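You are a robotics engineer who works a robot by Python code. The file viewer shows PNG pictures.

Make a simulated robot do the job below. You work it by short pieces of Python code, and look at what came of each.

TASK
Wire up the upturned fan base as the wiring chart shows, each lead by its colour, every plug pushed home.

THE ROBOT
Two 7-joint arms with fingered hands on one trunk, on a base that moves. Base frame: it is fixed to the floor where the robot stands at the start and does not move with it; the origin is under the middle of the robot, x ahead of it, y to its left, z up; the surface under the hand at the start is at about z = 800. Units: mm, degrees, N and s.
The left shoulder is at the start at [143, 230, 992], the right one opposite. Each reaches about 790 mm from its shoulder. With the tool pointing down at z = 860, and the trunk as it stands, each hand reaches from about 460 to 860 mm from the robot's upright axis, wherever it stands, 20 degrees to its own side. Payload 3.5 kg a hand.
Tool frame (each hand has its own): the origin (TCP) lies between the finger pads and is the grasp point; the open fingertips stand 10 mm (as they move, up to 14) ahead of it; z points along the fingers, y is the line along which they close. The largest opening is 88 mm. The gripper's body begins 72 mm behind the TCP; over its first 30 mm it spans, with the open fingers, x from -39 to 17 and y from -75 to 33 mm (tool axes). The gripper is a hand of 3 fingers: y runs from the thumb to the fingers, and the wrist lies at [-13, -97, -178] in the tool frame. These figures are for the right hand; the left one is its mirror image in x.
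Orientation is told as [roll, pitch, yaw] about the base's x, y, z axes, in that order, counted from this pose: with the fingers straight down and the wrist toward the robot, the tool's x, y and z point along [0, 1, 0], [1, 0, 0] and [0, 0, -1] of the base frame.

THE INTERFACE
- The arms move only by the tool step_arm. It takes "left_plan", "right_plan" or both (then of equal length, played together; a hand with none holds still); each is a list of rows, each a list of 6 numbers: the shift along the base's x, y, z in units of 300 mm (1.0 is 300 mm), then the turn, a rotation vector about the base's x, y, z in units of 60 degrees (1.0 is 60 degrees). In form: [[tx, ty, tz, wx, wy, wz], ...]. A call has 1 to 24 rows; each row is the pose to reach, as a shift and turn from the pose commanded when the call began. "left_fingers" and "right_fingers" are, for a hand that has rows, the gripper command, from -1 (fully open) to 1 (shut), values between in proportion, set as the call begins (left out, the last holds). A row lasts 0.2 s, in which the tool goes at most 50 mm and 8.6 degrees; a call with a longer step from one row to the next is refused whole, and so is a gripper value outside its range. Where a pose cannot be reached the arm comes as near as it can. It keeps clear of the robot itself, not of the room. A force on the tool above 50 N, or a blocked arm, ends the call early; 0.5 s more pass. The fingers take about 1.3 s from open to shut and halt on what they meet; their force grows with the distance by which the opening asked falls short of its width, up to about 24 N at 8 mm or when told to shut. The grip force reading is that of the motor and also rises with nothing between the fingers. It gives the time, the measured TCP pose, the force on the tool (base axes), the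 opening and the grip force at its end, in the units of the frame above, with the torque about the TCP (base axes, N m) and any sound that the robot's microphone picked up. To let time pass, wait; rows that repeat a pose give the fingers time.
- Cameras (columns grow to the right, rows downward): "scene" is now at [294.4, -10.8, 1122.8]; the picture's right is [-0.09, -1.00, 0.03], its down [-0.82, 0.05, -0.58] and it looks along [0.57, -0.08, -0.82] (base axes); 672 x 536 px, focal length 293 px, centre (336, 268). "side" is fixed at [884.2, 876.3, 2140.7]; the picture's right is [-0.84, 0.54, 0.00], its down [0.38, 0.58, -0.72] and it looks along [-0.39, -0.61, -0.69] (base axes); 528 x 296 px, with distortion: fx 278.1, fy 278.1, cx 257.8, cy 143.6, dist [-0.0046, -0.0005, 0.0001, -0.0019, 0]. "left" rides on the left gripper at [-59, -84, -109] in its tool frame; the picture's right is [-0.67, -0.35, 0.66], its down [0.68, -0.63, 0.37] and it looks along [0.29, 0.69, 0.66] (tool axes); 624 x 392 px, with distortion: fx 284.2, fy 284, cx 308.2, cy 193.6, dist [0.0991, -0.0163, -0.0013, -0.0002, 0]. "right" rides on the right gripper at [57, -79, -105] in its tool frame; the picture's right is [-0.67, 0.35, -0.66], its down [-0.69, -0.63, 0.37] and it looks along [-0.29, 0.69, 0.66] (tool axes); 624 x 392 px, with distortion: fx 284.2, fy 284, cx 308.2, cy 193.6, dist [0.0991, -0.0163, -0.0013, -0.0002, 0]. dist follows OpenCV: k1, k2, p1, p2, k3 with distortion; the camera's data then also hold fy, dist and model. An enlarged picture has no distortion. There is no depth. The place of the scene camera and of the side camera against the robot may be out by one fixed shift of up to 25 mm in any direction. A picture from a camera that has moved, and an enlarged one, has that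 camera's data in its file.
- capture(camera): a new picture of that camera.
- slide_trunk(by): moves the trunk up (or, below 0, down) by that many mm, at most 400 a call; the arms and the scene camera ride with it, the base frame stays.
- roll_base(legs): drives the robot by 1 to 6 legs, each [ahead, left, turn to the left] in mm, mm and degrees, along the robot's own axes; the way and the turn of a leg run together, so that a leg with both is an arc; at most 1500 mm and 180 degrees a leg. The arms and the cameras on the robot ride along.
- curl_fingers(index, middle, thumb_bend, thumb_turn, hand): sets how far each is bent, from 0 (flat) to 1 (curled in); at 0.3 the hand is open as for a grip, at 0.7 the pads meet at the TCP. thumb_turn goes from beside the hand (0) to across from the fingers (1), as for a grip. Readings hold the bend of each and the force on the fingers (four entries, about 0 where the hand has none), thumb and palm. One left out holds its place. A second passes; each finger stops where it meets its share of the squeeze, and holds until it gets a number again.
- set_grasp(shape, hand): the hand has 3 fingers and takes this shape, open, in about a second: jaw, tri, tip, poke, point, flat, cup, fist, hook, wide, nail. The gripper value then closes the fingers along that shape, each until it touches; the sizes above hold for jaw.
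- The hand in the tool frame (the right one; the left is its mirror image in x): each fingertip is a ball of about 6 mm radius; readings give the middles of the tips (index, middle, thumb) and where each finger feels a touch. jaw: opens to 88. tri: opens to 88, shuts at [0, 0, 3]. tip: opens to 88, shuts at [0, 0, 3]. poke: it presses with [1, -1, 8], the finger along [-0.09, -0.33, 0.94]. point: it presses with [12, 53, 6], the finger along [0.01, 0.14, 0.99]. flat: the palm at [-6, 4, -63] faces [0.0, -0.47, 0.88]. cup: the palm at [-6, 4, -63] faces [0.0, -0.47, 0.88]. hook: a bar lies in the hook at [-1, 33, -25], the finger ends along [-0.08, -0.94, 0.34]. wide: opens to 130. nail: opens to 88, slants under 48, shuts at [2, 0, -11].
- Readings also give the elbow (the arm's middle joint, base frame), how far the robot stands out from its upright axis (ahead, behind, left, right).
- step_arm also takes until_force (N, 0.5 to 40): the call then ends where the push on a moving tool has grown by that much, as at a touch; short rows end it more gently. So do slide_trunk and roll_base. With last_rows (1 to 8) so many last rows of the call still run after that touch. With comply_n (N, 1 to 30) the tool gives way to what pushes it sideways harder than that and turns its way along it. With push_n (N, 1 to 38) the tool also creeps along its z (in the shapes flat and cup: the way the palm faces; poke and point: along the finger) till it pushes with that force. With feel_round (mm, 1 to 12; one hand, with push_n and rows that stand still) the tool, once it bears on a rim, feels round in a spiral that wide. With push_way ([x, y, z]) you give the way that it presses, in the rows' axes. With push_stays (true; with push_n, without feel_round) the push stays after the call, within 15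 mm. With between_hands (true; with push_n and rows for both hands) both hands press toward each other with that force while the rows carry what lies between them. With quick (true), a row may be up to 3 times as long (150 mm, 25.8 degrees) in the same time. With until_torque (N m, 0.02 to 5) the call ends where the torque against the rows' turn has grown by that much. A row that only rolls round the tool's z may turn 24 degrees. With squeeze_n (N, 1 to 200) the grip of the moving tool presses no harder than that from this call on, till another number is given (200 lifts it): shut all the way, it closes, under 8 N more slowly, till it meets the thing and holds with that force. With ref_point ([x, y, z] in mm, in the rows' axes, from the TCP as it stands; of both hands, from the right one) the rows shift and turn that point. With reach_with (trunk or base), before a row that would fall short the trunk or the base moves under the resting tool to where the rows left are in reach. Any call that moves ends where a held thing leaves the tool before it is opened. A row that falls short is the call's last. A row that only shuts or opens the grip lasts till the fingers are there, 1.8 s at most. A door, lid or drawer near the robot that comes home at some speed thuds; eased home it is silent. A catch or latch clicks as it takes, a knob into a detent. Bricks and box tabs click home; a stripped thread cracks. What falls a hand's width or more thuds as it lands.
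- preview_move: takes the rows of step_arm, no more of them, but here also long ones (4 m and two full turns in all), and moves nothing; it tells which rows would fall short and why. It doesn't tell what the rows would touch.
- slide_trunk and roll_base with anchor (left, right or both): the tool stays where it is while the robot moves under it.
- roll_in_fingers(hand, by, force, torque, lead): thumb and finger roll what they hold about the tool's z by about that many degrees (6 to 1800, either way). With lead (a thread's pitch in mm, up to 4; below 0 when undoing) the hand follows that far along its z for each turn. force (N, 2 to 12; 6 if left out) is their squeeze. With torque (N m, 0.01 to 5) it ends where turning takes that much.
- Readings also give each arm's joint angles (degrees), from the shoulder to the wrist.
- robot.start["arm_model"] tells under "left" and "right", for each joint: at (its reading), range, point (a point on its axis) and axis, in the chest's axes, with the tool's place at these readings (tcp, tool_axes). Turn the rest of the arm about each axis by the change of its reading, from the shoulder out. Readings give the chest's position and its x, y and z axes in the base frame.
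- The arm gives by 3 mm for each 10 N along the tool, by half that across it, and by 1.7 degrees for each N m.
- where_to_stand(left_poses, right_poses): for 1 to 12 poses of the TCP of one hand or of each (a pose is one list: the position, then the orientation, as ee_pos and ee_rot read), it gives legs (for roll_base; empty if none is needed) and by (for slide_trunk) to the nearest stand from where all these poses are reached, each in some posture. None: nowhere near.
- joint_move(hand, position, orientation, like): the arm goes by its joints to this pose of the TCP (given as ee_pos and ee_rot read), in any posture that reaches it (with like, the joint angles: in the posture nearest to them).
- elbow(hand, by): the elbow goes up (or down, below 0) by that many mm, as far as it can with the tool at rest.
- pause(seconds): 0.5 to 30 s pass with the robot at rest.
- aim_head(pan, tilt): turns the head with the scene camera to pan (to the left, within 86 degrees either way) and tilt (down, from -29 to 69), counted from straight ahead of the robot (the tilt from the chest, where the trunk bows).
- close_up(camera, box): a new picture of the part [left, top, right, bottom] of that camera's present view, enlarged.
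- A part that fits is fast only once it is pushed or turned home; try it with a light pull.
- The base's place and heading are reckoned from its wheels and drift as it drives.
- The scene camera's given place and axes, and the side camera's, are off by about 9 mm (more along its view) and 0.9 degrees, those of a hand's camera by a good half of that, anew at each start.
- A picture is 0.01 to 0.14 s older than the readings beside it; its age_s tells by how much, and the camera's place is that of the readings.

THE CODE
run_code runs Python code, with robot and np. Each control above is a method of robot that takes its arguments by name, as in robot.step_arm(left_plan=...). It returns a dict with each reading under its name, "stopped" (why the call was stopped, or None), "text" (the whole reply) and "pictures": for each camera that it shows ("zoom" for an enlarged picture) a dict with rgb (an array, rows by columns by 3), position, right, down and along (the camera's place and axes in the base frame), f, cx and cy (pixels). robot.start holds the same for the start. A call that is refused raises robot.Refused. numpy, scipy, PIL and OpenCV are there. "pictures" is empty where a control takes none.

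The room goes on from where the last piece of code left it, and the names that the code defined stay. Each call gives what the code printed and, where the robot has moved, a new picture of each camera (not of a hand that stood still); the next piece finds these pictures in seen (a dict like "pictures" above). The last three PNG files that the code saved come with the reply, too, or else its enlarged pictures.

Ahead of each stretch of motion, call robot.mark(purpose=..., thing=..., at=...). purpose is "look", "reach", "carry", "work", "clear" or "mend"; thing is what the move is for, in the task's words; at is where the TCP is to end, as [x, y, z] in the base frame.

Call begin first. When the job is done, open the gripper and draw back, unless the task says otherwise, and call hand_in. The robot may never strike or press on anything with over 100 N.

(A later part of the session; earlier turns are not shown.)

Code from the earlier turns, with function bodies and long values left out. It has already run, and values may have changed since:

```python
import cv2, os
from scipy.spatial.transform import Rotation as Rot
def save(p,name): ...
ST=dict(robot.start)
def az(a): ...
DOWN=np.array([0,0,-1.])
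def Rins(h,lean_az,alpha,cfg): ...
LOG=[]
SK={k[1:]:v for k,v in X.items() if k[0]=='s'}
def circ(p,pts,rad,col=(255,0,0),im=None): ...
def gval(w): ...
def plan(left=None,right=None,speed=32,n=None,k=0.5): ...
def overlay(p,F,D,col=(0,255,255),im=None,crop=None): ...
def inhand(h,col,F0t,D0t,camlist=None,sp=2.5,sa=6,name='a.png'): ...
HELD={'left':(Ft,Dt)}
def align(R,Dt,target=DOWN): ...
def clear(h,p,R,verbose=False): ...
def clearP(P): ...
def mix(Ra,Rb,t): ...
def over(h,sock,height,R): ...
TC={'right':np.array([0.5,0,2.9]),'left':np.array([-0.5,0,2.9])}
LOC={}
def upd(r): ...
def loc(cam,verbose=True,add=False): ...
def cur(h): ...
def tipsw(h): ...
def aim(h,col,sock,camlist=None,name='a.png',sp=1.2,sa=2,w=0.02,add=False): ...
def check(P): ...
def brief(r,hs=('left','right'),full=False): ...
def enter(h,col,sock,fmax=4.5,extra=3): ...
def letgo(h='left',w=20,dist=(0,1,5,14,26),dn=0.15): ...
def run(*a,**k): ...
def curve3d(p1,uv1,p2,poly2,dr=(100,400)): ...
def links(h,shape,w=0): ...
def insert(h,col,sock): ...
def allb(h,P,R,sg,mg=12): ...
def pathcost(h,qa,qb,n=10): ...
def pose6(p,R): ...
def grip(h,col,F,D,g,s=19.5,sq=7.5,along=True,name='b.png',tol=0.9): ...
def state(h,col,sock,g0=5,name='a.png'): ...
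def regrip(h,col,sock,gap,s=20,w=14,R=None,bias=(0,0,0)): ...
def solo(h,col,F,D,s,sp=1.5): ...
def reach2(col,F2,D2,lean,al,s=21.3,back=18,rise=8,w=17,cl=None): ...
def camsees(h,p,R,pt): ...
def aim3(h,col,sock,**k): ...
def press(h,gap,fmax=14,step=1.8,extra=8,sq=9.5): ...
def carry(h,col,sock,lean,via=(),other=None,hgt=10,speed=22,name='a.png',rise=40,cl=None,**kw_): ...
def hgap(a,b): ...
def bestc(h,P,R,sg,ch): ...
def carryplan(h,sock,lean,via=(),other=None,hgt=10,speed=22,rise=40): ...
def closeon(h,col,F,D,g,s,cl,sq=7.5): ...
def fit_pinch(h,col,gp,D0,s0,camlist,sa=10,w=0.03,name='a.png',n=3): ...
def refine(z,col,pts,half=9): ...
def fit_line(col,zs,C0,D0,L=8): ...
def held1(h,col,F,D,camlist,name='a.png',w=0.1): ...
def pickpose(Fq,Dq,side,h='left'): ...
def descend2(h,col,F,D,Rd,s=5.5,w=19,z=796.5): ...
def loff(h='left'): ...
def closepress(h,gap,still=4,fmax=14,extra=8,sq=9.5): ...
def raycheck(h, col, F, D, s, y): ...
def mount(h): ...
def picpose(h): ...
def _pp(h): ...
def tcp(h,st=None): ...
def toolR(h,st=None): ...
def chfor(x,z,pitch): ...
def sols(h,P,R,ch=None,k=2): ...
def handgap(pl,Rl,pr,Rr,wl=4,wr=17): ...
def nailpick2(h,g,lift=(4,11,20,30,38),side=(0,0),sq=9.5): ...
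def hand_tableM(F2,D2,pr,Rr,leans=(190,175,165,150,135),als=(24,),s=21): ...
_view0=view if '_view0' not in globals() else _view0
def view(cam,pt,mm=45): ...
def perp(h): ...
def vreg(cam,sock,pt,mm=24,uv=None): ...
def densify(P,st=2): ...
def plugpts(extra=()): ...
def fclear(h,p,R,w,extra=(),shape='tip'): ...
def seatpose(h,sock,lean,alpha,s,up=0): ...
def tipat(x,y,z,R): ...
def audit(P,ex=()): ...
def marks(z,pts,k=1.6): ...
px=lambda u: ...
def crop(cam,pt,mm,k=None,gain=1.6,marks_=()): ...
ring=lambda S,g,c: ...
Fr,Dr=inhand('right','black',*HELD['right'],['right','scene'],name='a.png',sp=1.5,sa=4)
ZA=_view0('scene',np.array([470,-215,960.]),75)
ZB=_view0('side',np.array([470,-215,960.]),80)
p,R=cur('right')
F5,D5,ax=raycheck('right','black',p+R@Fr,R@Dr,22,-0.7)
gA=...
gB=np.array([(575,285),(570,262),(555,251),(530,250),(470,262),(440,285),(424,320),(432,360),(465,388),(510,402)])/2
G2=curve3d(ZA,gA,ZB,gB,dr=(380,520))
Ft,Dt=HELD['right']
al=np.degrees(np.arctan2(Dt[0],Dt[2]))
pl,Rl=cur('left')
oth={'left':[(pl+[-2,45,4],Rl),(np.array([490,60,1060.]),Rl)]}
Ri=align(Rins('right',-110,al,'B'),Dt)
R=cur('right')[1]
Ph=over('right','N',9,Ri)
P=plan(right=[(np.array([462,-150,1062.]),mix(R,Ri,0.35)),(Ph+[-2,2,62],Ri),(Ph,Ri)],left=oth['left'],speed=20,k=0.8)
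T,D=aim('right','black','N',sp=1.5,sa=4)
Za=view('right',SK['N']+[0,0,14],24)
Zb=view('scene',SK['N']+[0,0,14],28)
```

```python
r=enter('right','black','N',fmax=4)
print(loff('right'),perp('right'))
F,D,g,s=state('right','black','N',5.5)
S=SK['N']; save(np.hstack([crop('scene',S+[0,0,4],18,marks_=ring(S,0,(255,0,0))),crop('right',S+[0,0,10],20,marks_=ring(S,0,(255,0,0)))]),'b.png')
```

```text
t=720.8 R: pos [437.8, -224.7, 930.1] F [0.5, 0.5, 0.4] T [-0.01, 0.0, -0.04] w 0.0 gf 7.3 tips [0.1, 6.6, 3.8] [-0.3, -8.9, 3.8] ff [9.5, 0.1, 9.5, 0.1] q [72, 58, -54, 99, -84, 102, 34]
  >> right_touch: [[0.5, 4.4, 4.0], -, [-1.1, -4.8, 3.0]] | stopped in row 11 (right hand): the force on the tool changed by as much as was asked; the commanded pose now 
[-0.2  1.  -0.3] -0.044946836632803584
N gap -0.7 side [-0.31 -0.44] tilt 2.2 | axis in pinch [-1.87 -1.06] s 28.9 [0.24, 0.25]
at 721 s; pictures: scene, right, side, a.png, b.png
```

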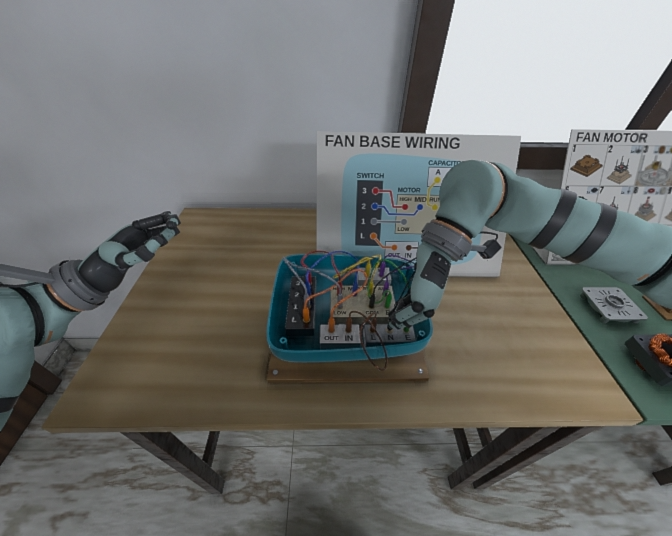

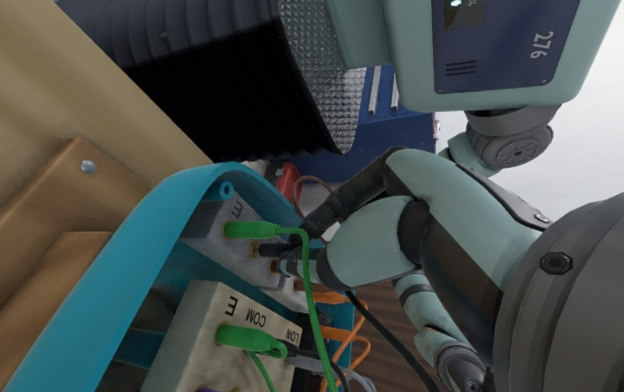

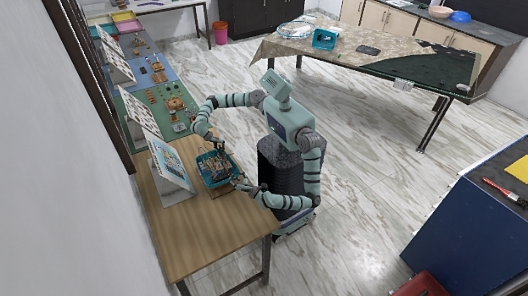

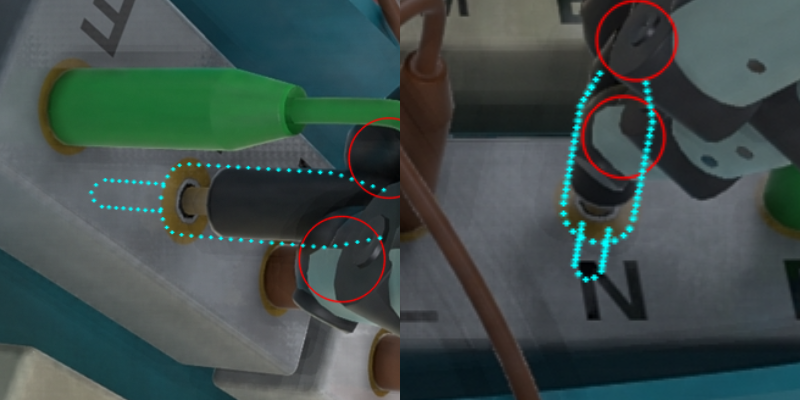

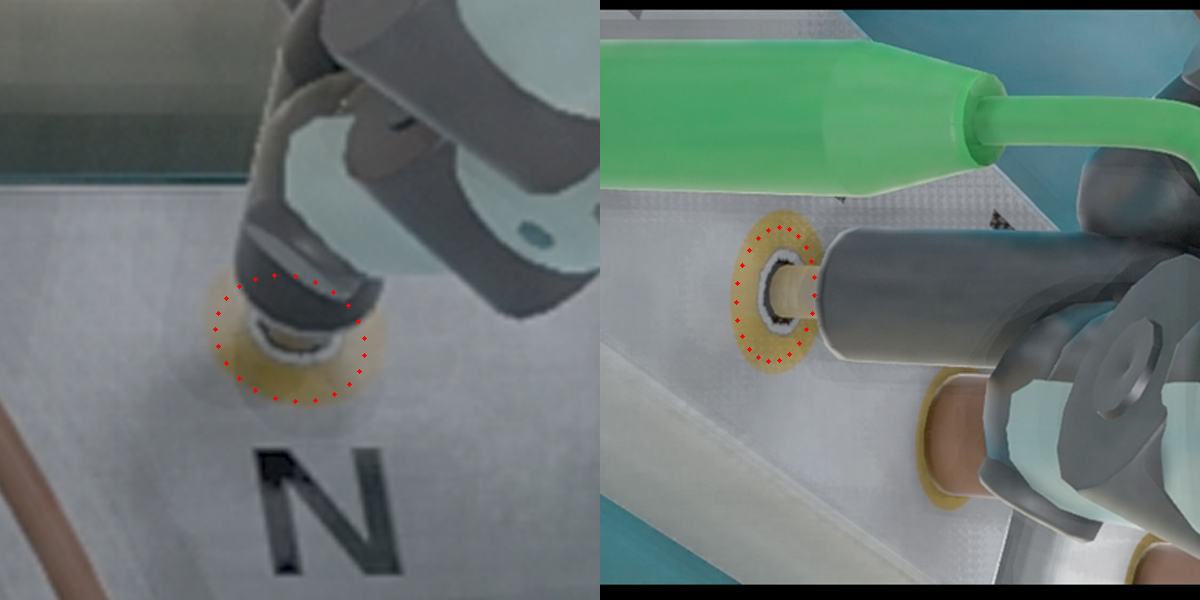

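```python
r=press('right',5.5,extra=9.5,fmax=15)
loc('right')
save(np.hstack([crop('scene',S+[0,0,4],18,marks_=ring(S,0,(255,0,0))),crop('right',S+[0,0,10],20)]),'b.png')
```

```text
t=723.4 R: pos [438.2, -227.3, 921.9] F [0.3, -4.1, 4.9] T [0.01, 0.07, -0.04] w 0.1 gf 9.5 tips [3.1, 4.3, 2.6] [-4.3, -6.9, 2.6] ff [10.5, 0.0, 10.8, 0.0] q [72, 58, -54, 99, -85, 101, 33]
  >> right_touch: [[0.0, 4.1, 6.6], -, [-5.7, -3.3, 2.2]] | stopped in row 9 (right hand): the force on the tool changed by as much as was asked; the commanded pose now l
 loc right no sockets
at 723 s; pictures: scene, right, side, b.png
```

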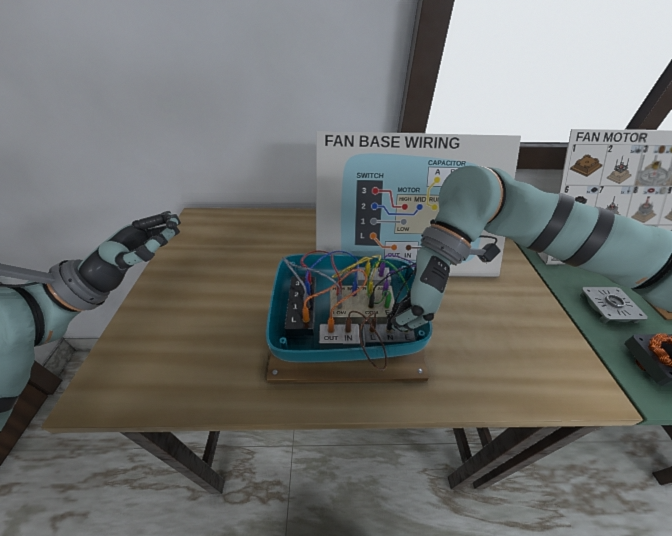

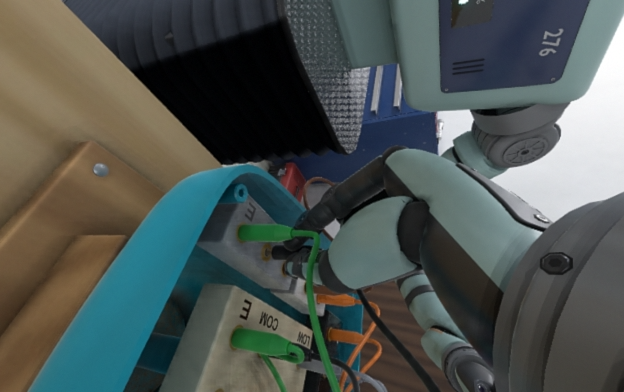

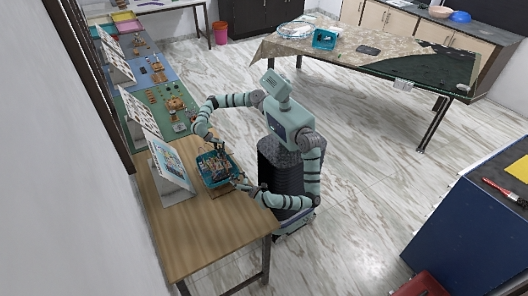

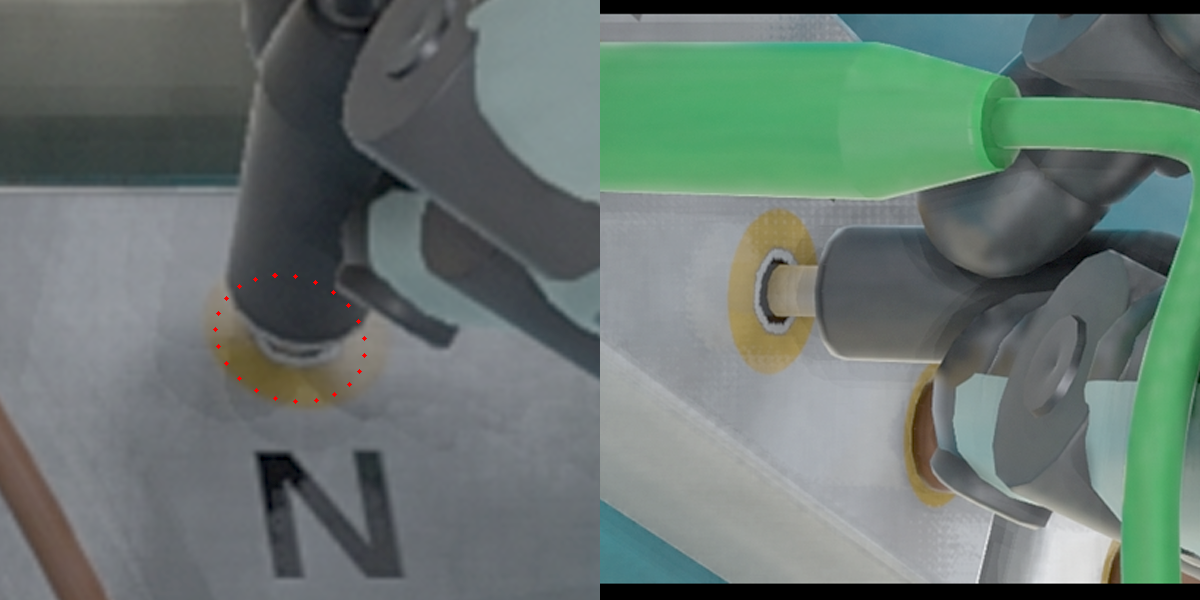

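```python
robot.mark(purpose='mend',thing='black lead in N',at=[438.6,-223.4,928.3])
LOC.pop('right',None)
p0,Ra=cur('right'); Rn=Rins('right',-110,27.5,'B'); Pg=S+[0,0,5.3+19.5]-Rn@TC['right']; print(p0,Pg,np.degrees(Rot.from_matrix(Rn@Ra.T).magnitude()))
r=run({'right':[(p0+(Pg-p0)*t+[0,0,dz],mix(Ra,Rn,t)) for t,dz in((0,1.5),(0.15,1.5),(0.6,1),(1,0),(1,0))]},rf=gval(14))
loc('right'); loc('scene',False) if False else None
tp=tipsw('right')[[0,2]]
zr=view('right',S+[0,0,18],22); zs=view('scene',S+[0,0,18],20); zd=view('side',S+[0,0,18],20)
Fs=S+[0,0,5.3]
save(np.hstack([overlay(z,Fs,DOWN,crop=26,im=circ(z,tp,5.5)) for z in(zr,zs,zd)]),'a.png')
p,R=cur('right'); print('axis in tool',R.T@(Fs+[0,0,19.5]-p))
```

```text
[ 437.59 -226.95  922.71] [ 438.72 -223.29  927.73] 2.7533657309833943
t=724.7 R: pos [438.4, -220.8, 925.9] F [0.1, -0.1, 1.0] T [0.03, -0.02, 0.04] w 15.4 gf 0.1 tips [0.0, 12.8, 3.1] [0.5, -13.8, 1.3] ff [0.1, 0.1, 0.1, 0.0] q [72, 58, -54, 101, -86, 99, 35]
 loc right no sockets
axis in tool [ 0.98 -2.31  0.18]
at 725 s; pictures: scene, right, side, a.png
```

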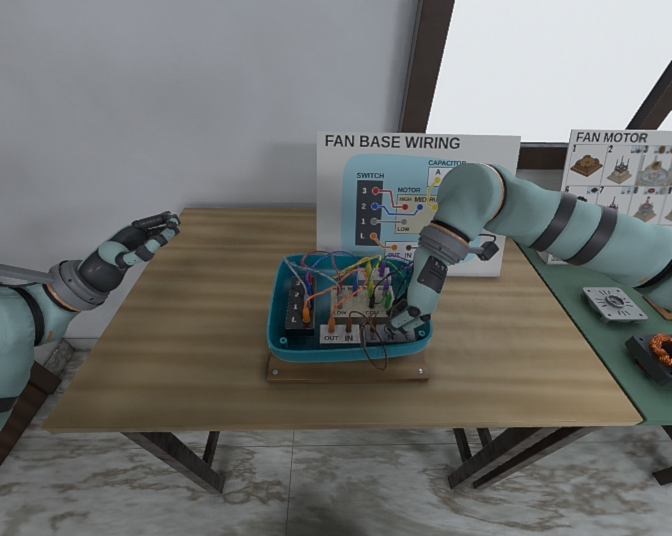

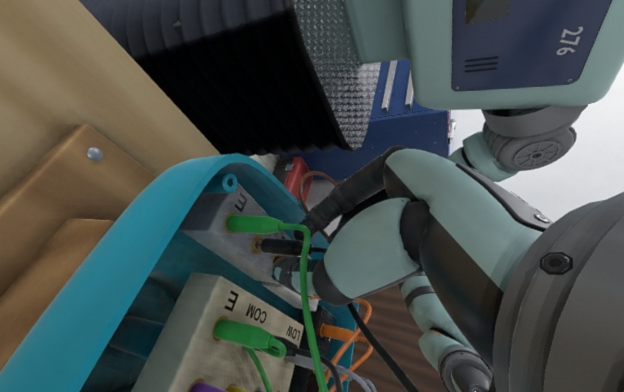

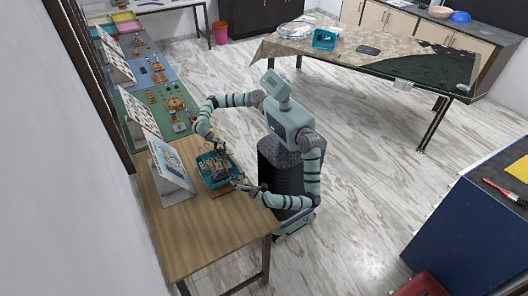

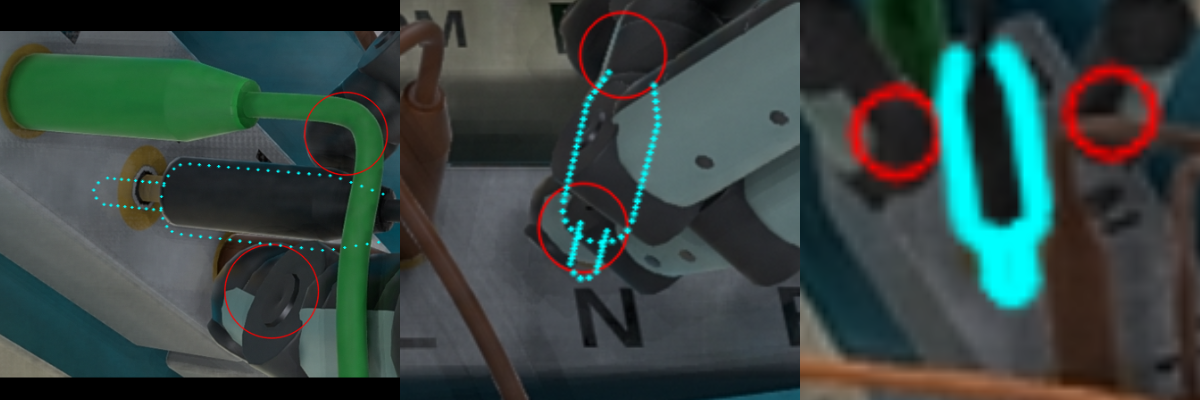

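```python
n_=np.array([0.887,0,-0.462])
IGN=['green']
for y in(-1.3,-1.85,-2.4):
    F5,D5,ax=raycheck('right','black',Fs,DOWN,19.5,y); print('  perp',(ax-TC['right'])@n_,F5-S,D5)
IGN=[]
zr=view('right',S+[0,0,8],30); save(marks(zr,[(SK[k],(255,0,0)) for k in('N','E','L')]),'b.png')
print(cur('right')[0],ST['right_ee_pos'])
```

```text
axis [ 3.08 -1.28  2.7 ] s 16.4 [0.29]
  perp 2.6452606369878655 [-1.19 -0.22  5.17] [ 0.    0.01 -1.  ]
axis [ 3.93 -1.82  2.7 ] s 15.3 [0.28]
  perp 3.398800596148501 [-0.88 -1.12  5.89] [ 0.    0.01 -1.  ]
axis [ 4.82 -2.39  2.7 ] s 14.1 [0.27]
  perp 4.194700070075501 [-0.6  -2.08  6.64] [ 0.  0. -1.]
[427.6 305.5]
[275.9 175.8]
[548.3 409.2]
[ 437.96 -220.95  925.66] [438.4, -220.8, 925.9]
at 725 s; pictures: a.png, b.png
```

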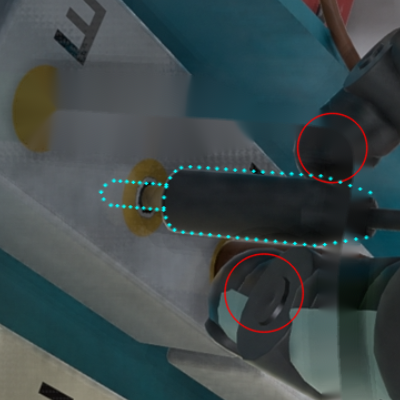

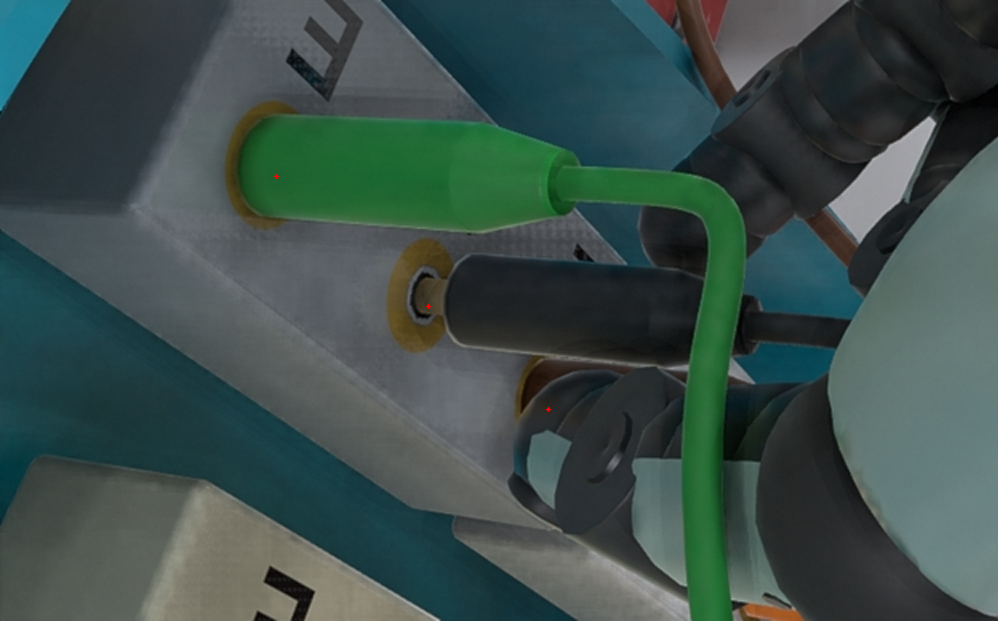

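```python
d=2.7*az(-110)+0.7*az(-20)+[0,0,3.2]
r=upd(robot.step_arm(right_plan=[[*(d*t/300),0,0,0] for t in(0.6,1,1)])); brief(r,['right'])
tp=tipsw('right')[[0,2]]
zr=view('right',S+[0,0,18],22); zs=view('scene',S+[0,0,18],20); zd=view('side',S+[0,0,18],20)
save(np.hstack([overlay(z,Fs,DOWN,crop=26,im=circ(z,tp,5.5)) for z in(zr,zs,zd)]),'c.png')
p,R=cur('right'); g=R.T@(Fs+[0,0,19.5]-p); print('axis in tool',g,(g-TC['right'])@n_,p)
IGN=['green']
for y in(-0.3,-0.8,-1.3):
    F5,D5,ax=raycheck('right','black',Fs,DOWN,19.5,y); print('  perp',(ax-TC['right'])@n_,F5-S,D5)
IGN=[]
zr=view('right',S+[0,0,8],30); save(marks(zr,[(SK[k],(255,0,0)) for k in('N','E','L')]),'b.png')
```

```text
t=725.3 R: pos [438.8, -223.7, 929.7] F [-0.2, -0.8, 0.3] T [0.02, 0.01, -0.02] w 14.7 gf 0.1 tips [0.0, 12.8, 3.1] [0.5, -13.8, 1.3] ff [0.1, 0.0, 0.0, 0.0] q [72, 59, -54, 101, -86, 100, 34]
axis in tool [-0.05  0.59  4.32] -0.878318355647912 [ 439.72 -224.58  928.89]
axis [-0.9  -0.33  2.7 ] s 21.7 [0.32]
  perp -0.8855440610191534 [ 0.91 -0.26  4.98] [ 0.  0. -1.]
axis [-0.16 -0.85  2.7 ] s 20.7 [0.31]
  perp -0.22703430662339327 [ 1.19 -1.06  5.57] [ 0.  0. -1.]
axis [ 0.55 -1.37  2.7 ] s 19.8 [0.3]
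  perp 0.39974489489261694 [ 1.45 -1.84  6.19] [ 0.  0. -1.]
[427.8 309.5]
[275.8 179.6]
[549.6 414. ]
at 725 s; pictures: scene, right, side, c.png, a.png, b.png
```

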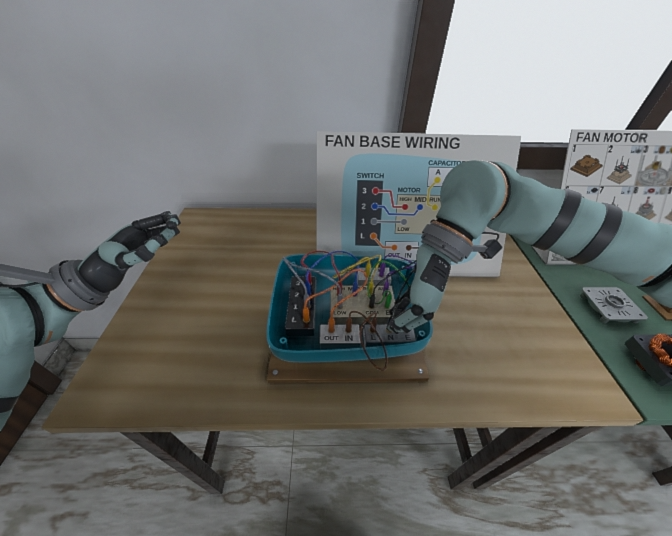

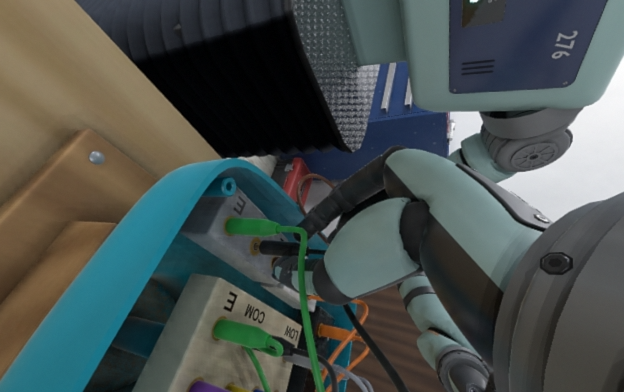

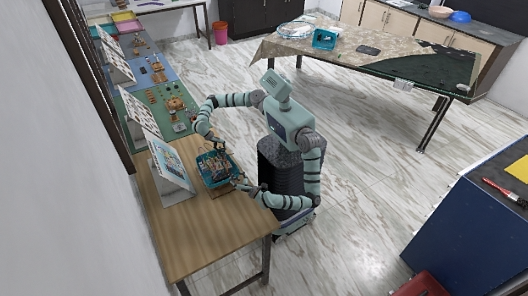

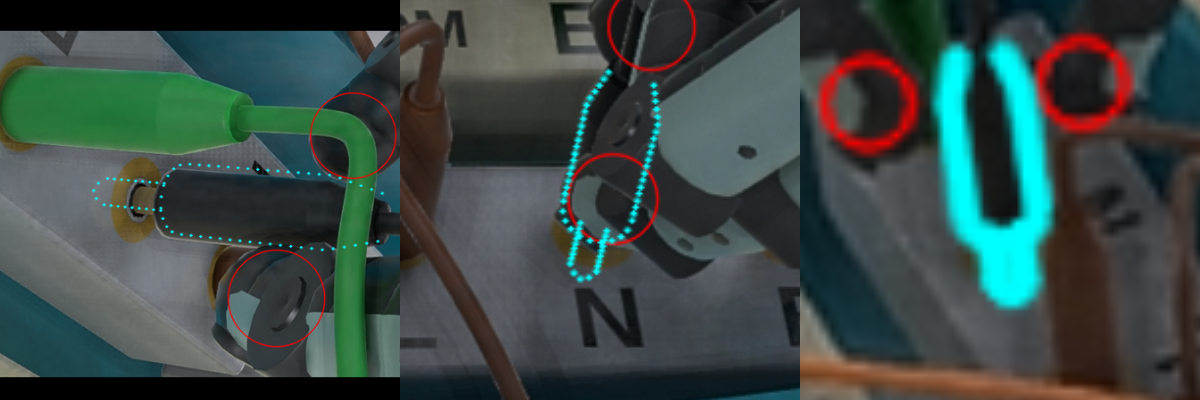

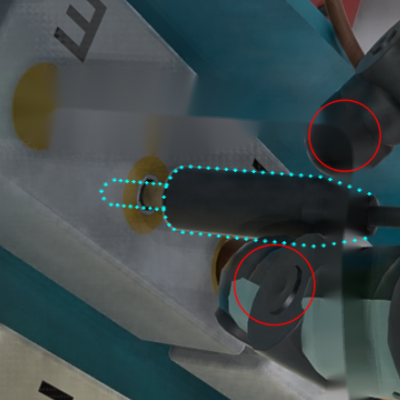

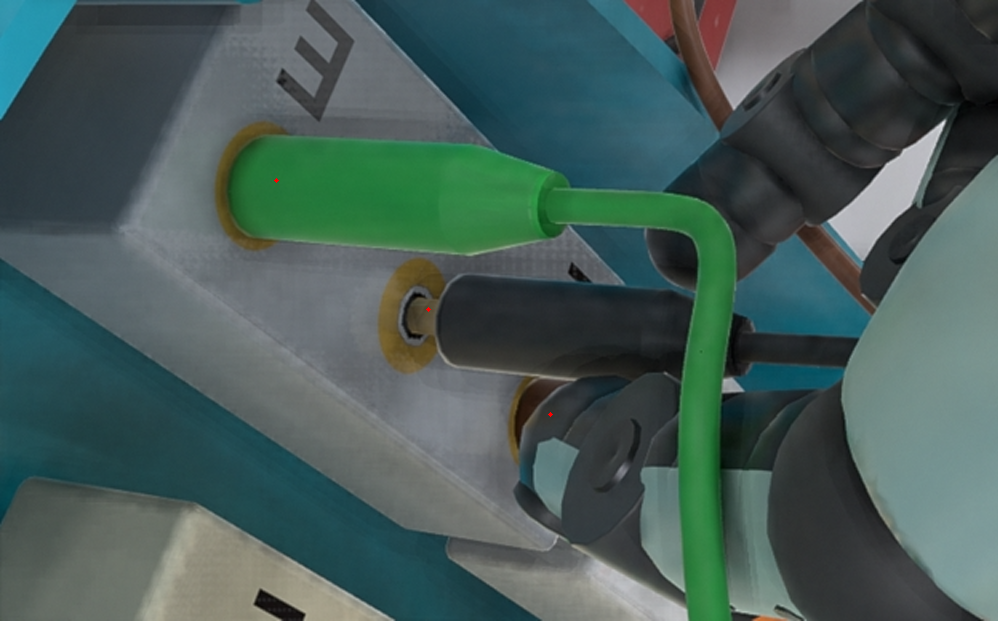

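```python
r=upd(robot.step_arm(right_plan=[[0,0,0,0,0,0]],right_fingers=1,squeeze_n=9.5)); brief(r,['right'])
HELD['right']=(np.array([9.6,-0.8,21.]),np.array([0.462,0,0.887])); print(loff('right'),perp('right'))
ym=np.array(ST['right_fingertips'])[[0,2],1].mean(); IGN=['green']; F5,D5,ax=raycheck('right','black',Fs,DOWN,19.5,ym); IGN=[]; print('perp',(ax-TC['right'])@n_)
save(np.hstack([crop('scene',S+[0,0,10],22),crop('right',S+[0,0,14],22)]),'b.png')
```

```text
t=726.6 R: pos [438.4, -225.1, 930.1] F [-2.8, -0.8, 1.0] T [-0.03, 0.02, 0.0] w 0.3 gf 9.6 tips [1.1, 4.1, 2.5] [-0.6, -10.9, 2.7] ff [14.7, 0.0, 12.3, 0.0] q [72, 59, -54, 101, -86, 100, 34]
  >> right_mean force: [-1.45, -0.55, 0.74] | right_touch: [[0.2, 1.1, 4.0], -, [-1.5, -8.6, 3.8]]
[-0.9 -0.3  1.3] -1.3989
axis [-1.43 -3.44  2.7 ] s 21.5 [0.23]
perp -1.350602712517907
at 727 s; pictures: scene, right, side, a.png, b.png
```

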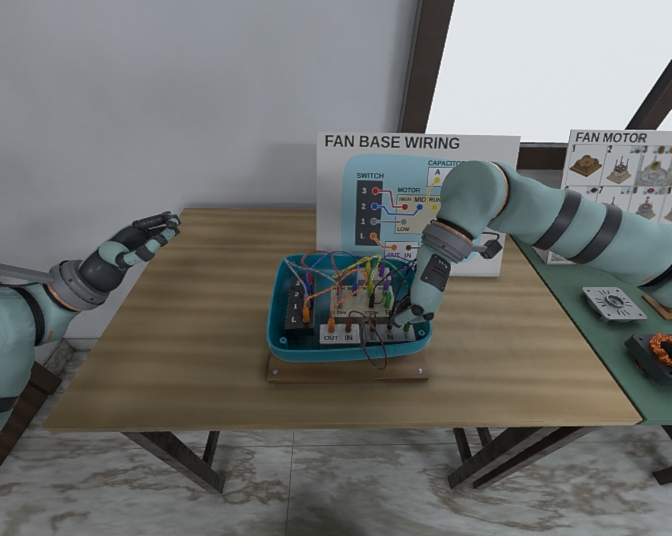

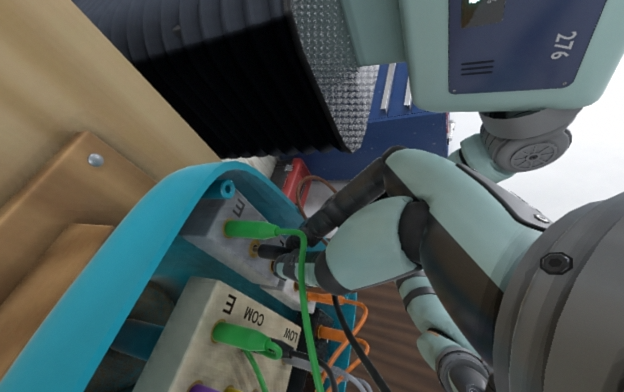

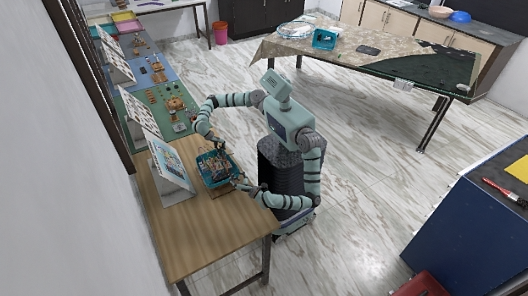

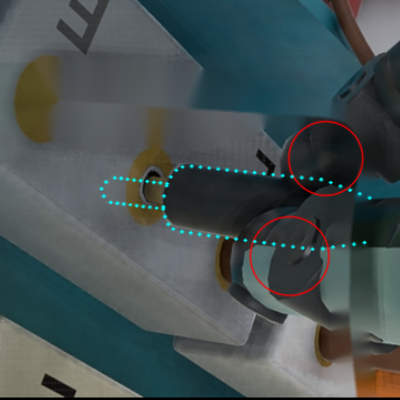

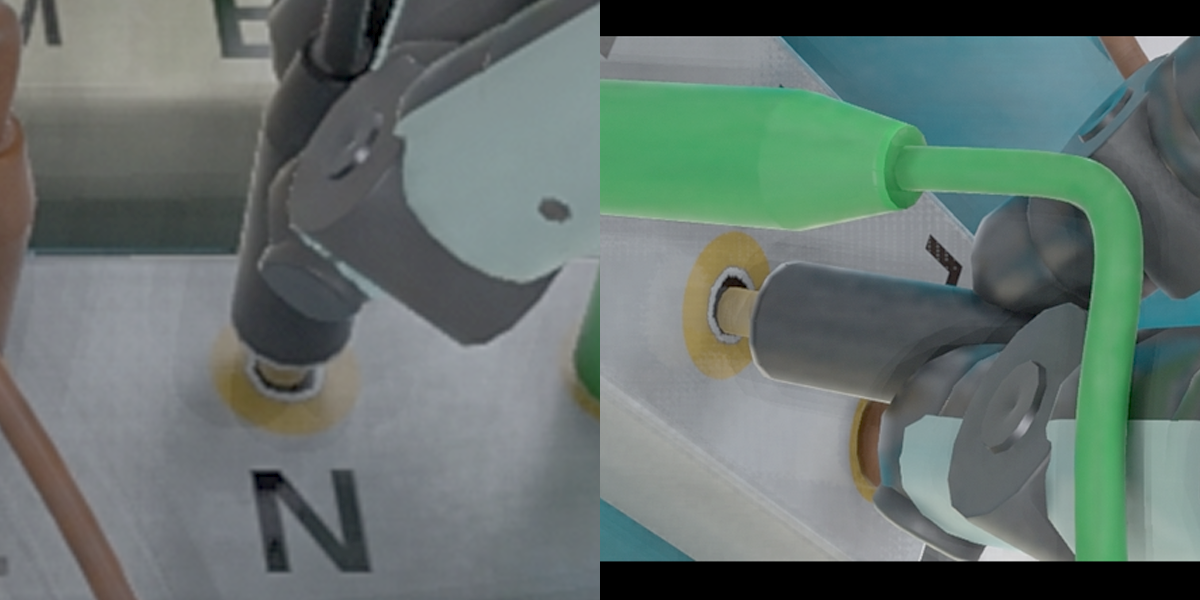

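```python
for r in LOG[-60:]:
    if r.get('right_shape')=='tip' and r['time_s']>690: print(r['time_s'],r['right_grip_width'],r['right_grip_force'],r['right_bend'],r['right_fingertips'],r['right_finger forces'])
print([(r['time_s'],r['right_grip_width'],r['right_grip_force']) for r in LOG if r.get('right_shape')=='tip' and r['right_grip_force']>6 and r['right_grip_width']<1.5])
save(view('right',S+[0,0,45],45),'a.png'); save(view('scene',S+[0,0,45],45),'b.png'); save(view('side',S+[0,0,45],45),'c.png')
```

```text
691.6 20.3 0.0 [0.61, 0.93, 0.62, 1.0] [[0.4, 16.3, 3.0], [-6.7, -2.7, -39.3], [-0.5, -16.8, 3.3]] [0.0, 0.0, 0.1, 0.0, 0.0, 0.0]
693.1 5.6 7.9 [0.67, 0.97, 0.69, 1.0] [[0.9, 9.2, 3.3], [-6.6, -1.9, -44.9], [-0.2, -6.6, 2.5]] [7.0, 0.0, 0.0, 0.0, 6.8, 0.0]
696.9 4.6 7.8 [0.66, 1.0, 0.69, 1.0] [[0.9, 9.3, 3.4], [-6.5, -1.8, -48.7], [0.5, -7.2, 2.5]] [6.5, 0.0, 0.0, 0.0, 6.4, 0.1]
697.5 4.5 7.8 [0.66, 1.0, 0.69, 1.0] [[0.9, 9.3, 3.4], [-6.5, -1.8, -48.7], [0.5, -7.2, 2.5]] [6.6, 0.1, 0.0, 0.0, 6.4, 0.0]
698.8 4.5 7.5 [0.66, 1.0, 0.69, 1.0] [[0.9, 9.3, 3.4], [-6.5, -1.8, -48.7], [0.5, -7.2, 2.5]] [6.5, 0.0, 0.0, 0.1, 6.5, 0.0]
701.4 4.3 7.6 [0.66, 1.0, 0.69, 1.0] [[0.9, 9.3, 3.4], [-6.5, -1.8, -48.7], [0.5, -7.2, 2.5]] [6.0, 0.0, 0.0, 0.0, 5.7, 0.0]
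703.5 3.1 9.4 [0.67, 1.0, 0.7, 1.0] [[1.1, 7.3, 3.5], [-6.5, -1.8, -48.7], [-2.8, -6.6, 1.9]] [9.7, 0.0, 0.1, 0.1, 9.2, 0.0]
704.9 3.1 9.4 [0.67, 1.0, 0.7, 1.0] [[1.1, 7.3, 3.5], [-6.5, -1.8, -48.7], [-4.6, -6.6, 1.6]] [9.8, 0.0, 0.0, 0.1, 8.9, 0.0]
708.2 15.8 0.0 [0.62, 0.93, 0.63, 1.0] [[1.1, 13.7, 3.8], [-7.5, -2.9, -39.9], [-0.7, -14.5, 3.5]] [0.0, 0.0, 0.1, 0.0, 0.0, 0.0]
709.1 15.8 0.0 [0.62, 0.93, 0.63, 1.0] [[1.1, 13.7, 3.8], [-7.5, -2.9, -39.9], [-0.7, -14.5, 3.5]] [0.0, 0.1, 0.0, 0.0, 0.0, 0.0]
709.6 15.8 0.1 [0.62, 0.93, 0.63, 1.0] [[1.1, 13.7, 3.8], [-7.5, -2.9, -39.9], [-0.7, -14.5, 3.5]] [0.0, 0.0, 0.0, 0.1, 0.0, 0.0]
710.9 0.0 7.3 [0.66, 0.96, 0.7, 1.0] [[1.2, 7.6, 3.9], [-6.8, -3.3, -43.9], [0.2, -8.1, 2.7]] [8.3, 0.0, 0.0, 0.0, 8.2, 0.0]
713.3 0.0 7.6 [0.66, 1.0, 0.7, 1.0] [[1.2, 7.6, 3.9], [-6.5, -1.5, -49.1], [0.1, -9.2, 2.3]] [9.2, 0.0, 0.0, 0.0, 9.2, 0.0]
718.0 0.0 7.2 [0.67, 1.0, 0.7, 1.0] [[0.1, 6.6, 3.8], [-6.5, -1.5, -49.1], [-0.3, -8.9, 3.8]] [9.0, 0.0, 0.0, 0.1, 9.1, 0.0]
720.8 0.0 7.3 [0.67, 1.0, 0.7, 1.0] [[0.1, 6.6, 3.8], [-6.5, -1.5, -49.1], [-0.3, -8.9, 3.8]] [9.5, 0.1, 0.1, 0.1, 9.5, 0.1]
723.4 0.1 9.5 [0.71, 1.0, 0.7, 1.0] [[3.1, 4.3, 2.6], [-6.5, -1.5, -49.1], [-4.3, -6.9, 2.6]] [10.5, 0.0, 0.1, 0.0, 10.8, 0.0]
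724.7 15.4 0.1 [0.63, 0.93, 0.62, 1.0] [[0.0, 12.8, 3.1], [-7.6, -2.7, -40.1], [0.5, -13.8, 1.3]] [0.1, 0.1, 0.0, 0.0, 0.1, 0.0]
725.3 14.7 0.1 [0.63, 0.93, 0.63, 1.0] [[0.0, 12.8, 3.1], [-8.0, -3.0, -38.3], [0.5, -13.8, 1.3]] [0.1, 0.0, 0.0, 0.0, 0.0, 0.0]
726.6 0.3 9.6 [0.67, 0.97, 0.7, 1.0] [[1.1, 4.1, 2.5], [-7.5, -3.3, -44.3], [-0.6, -10.9, 2.7]] [14.7, 0.0, 0.0, 0.0, 12.3, 0.0]
[(91.2, 0.7, 23.8), (92.6, 0.4, 24.0), (95.4, 1.0, 24.0), (112.5, 0.0, 14.3), (114.0, 0.0, 19.8), (169.2, 0.6, 8.1), (278.2, 0.8, 7.3), (279.9, 1.1, 8.2), (328.6, 1.3, 7.3), (347.0, 0.1, 8.2), (348.8, 0.1, 8.1), (426.2, 0.0, 8.0), (428.3, 0.0, 8.1), (432.4, 0.0, 7.3), (434.9, 0.0, 7.4), (437.3, 0.0, 7.4), (438.3, 0.0, 7.4), (445.5, 0.0, 7.3), (710.9, 0.0, 7.3), (713.3, 0.0, 7.6), (718.0, 0.0, 7.2), (720.8, 0.0, 7.3), (723.4, 0.1, 9.5), (726.6, 0.3, 9.6)]
at 727 s; pictures: a.png, b.png, c.png
```

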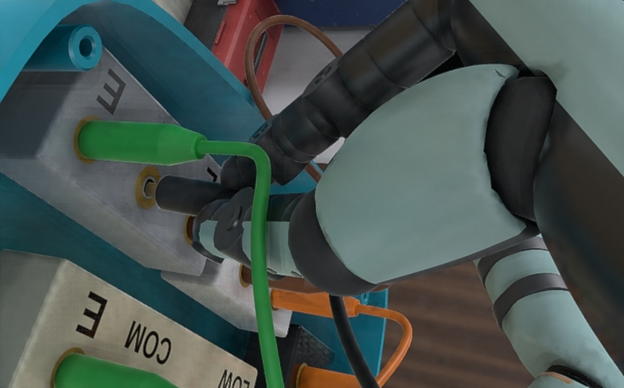

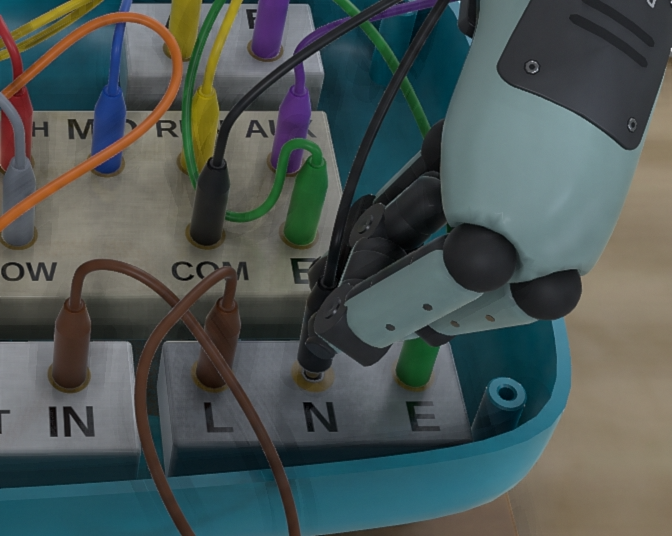

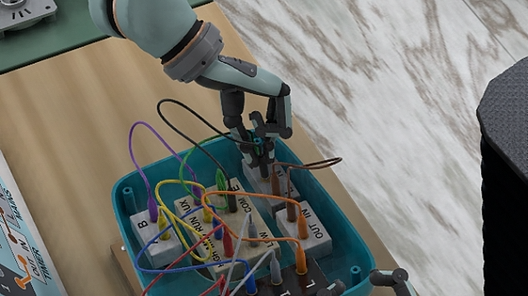

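```python
d=1.7*az(70)+[0,0,-2.2]
r=upd(robot.step_arm(right_plan=[[*(d*t/300),0,0,0] for t in(0,0.3,0.8,1,1)],right_fingers=gval(14))); brief(r,['right'])
tp=tipsw('right')[[0,2]]
zr=view('right',S+[0,0,18],22); zs=view('scene',S+[0,0,18],20); zd=view('side',S+[0,0,18],20)
save(np.hstack([overlay(z,Fs,DOWN,crop=26,im=circ(z,tp,5.5)) for z in(zr,zs,zd)]),'c.png')
p,R=cur('right'); g=R.T@(Fs+[0,0,18.5]-p); print('axis in tool',g,(g-TC['right'])@n_,p)
IGN=['green']
for y in(-0.8,-1.5,-2.2):
    F5,D5,ax=raycheck('right','black',Fs,DOWN,19.5,y); print('  perp',(ax-TC['right'])@n_,F5-S,D5)
IGN=[]
zr=view('right',S+[0,0,8],30); save(marks(zr,[(SK[k],(255,0,0)) for k in('N','E','L')]),'b.png')
```

```text
t=728.5 R: pos [438.6, -221.3, 927.2] F [0.3, 0.2, 1.0] T [-0.04, 0.0, 0.01] w 17.1 gf 0.1 tips [0.1, 13.1, 3.2] [-0.9, -14.4, 1.7] ff [0.0, 0.1, 0.0, 0.0] q [72, 58, -54, 101, -86, 99, 34]
axis in tool [ 1.23 -1.5   3.36] 0.6998254764756068 [ 438.29 -222.39  927.61]
axis [ 1.77 -0.8   2.7 ] s 17.9 [0.28]
  perp 1.4813484289487535 [-0.78 -0.39  6.22] [ 0.01  0.01 -1.  ]
axis [ 2.94 -1.48  2.7 ] s 16.3 [0.26]
  perp 2.526990925089909 [-0.59 -1.61  7.29] [ 0.    0.01 -1.  ]
axis [ 3.24 -2.2   2.7 ] s 22.6 [0.28]
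  perp 2.7899468419004085 [ 0.08 -2.19  0.85] [ 0.01  0.   -1.  ]
[424.9 306.5]
[271.2 176. ]
[547.7 411.2]
at 729 s; pictures: scene, right, side, c.png, a.png, b.png
```

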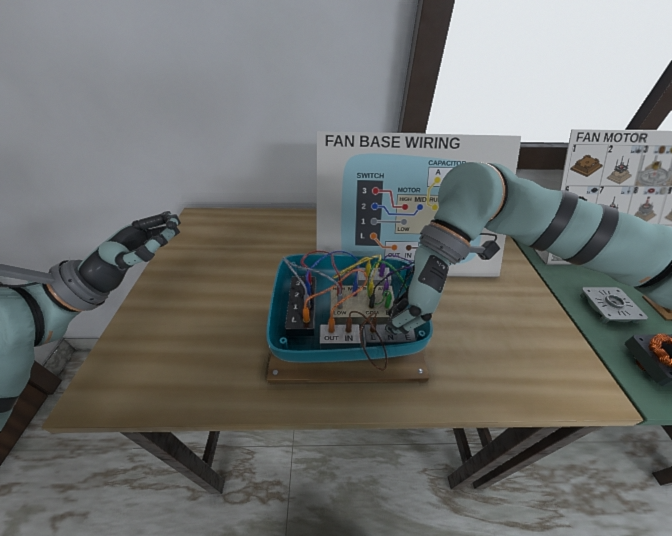

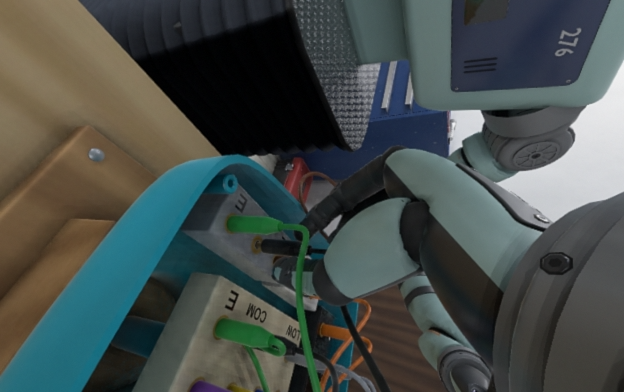

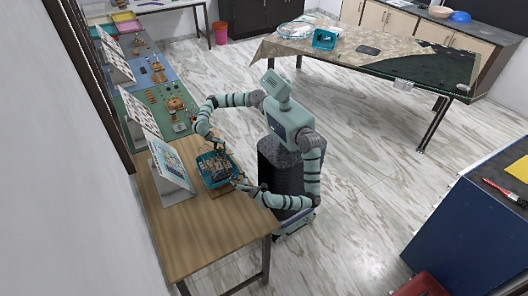

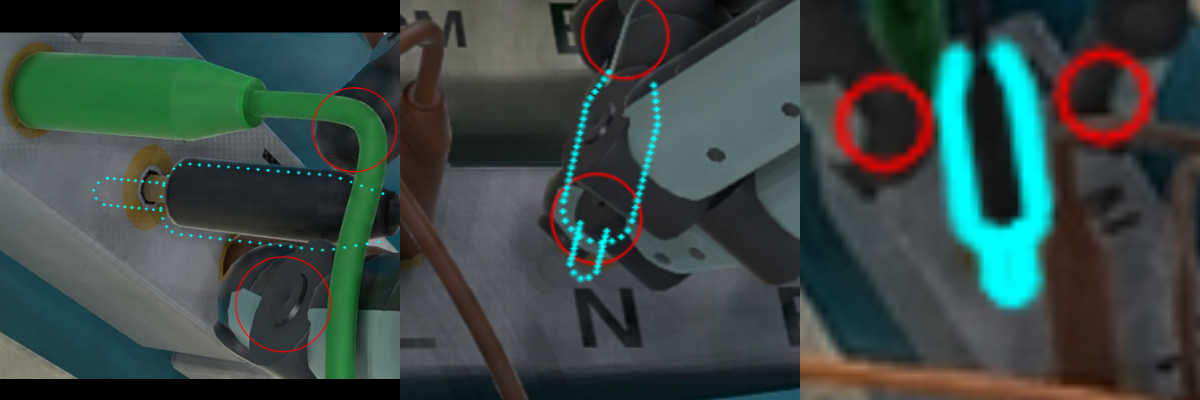

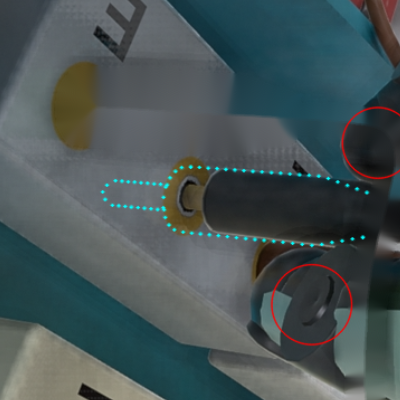

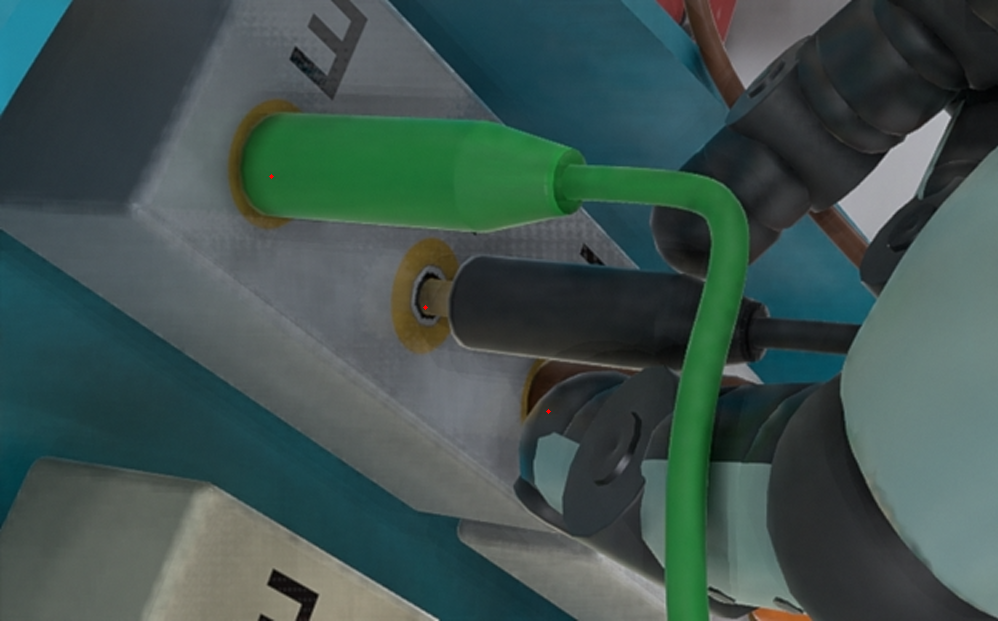

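```python
r=upd(robot.step_arm(right_plan=[[0,0,0,0,0,0]],right_fingers=1,squeeze_n=7.5)); brief(r,['right'])
print(loff('right'),perp('right'))
ym=np.array(ST['right_fingertips'])[[0,2],1].mean(); IGN=['green']; F5,D5,ax=raycheck('right','black',Fs,DOWN,19.5,ym); IGN=[]; print('perp',(ax-TC['right'])@n_,D5)
save(np.hstack([crop('scene',S+[0,0,10],22),crop('right',S+[0,0,14],22)]),'b.png')
```

```text
t=729.6 R: pos [438.7, -221.4, 927.3] F [1.2, 1.7, 0.6] T [-0.01, 0.02, -0.01] w 5.6 gf 7.2 tips [0.4, 7.8, 2.0] [-0.3, -8.6, 2.9] ff [5.8, 0.1, 6.0, 0.0] q [72, 58, -54, 101, -86, 99, 34]
  >> right_mean force: [0.15, -0.31, 0.15] | right_touch: [[1.8, 4.0, 3.1], -, [0.7, -4.3, 2.2]]
[1.2 0.2 0.2] 0.972
axis [ 2.11 -0.41  2.7 ] s 17.7 [0.27]
perp 1.7883574471571997 [ 0.  0. -1.]
at 730 s; pictures: scene, right, side, a.png, b.png
```

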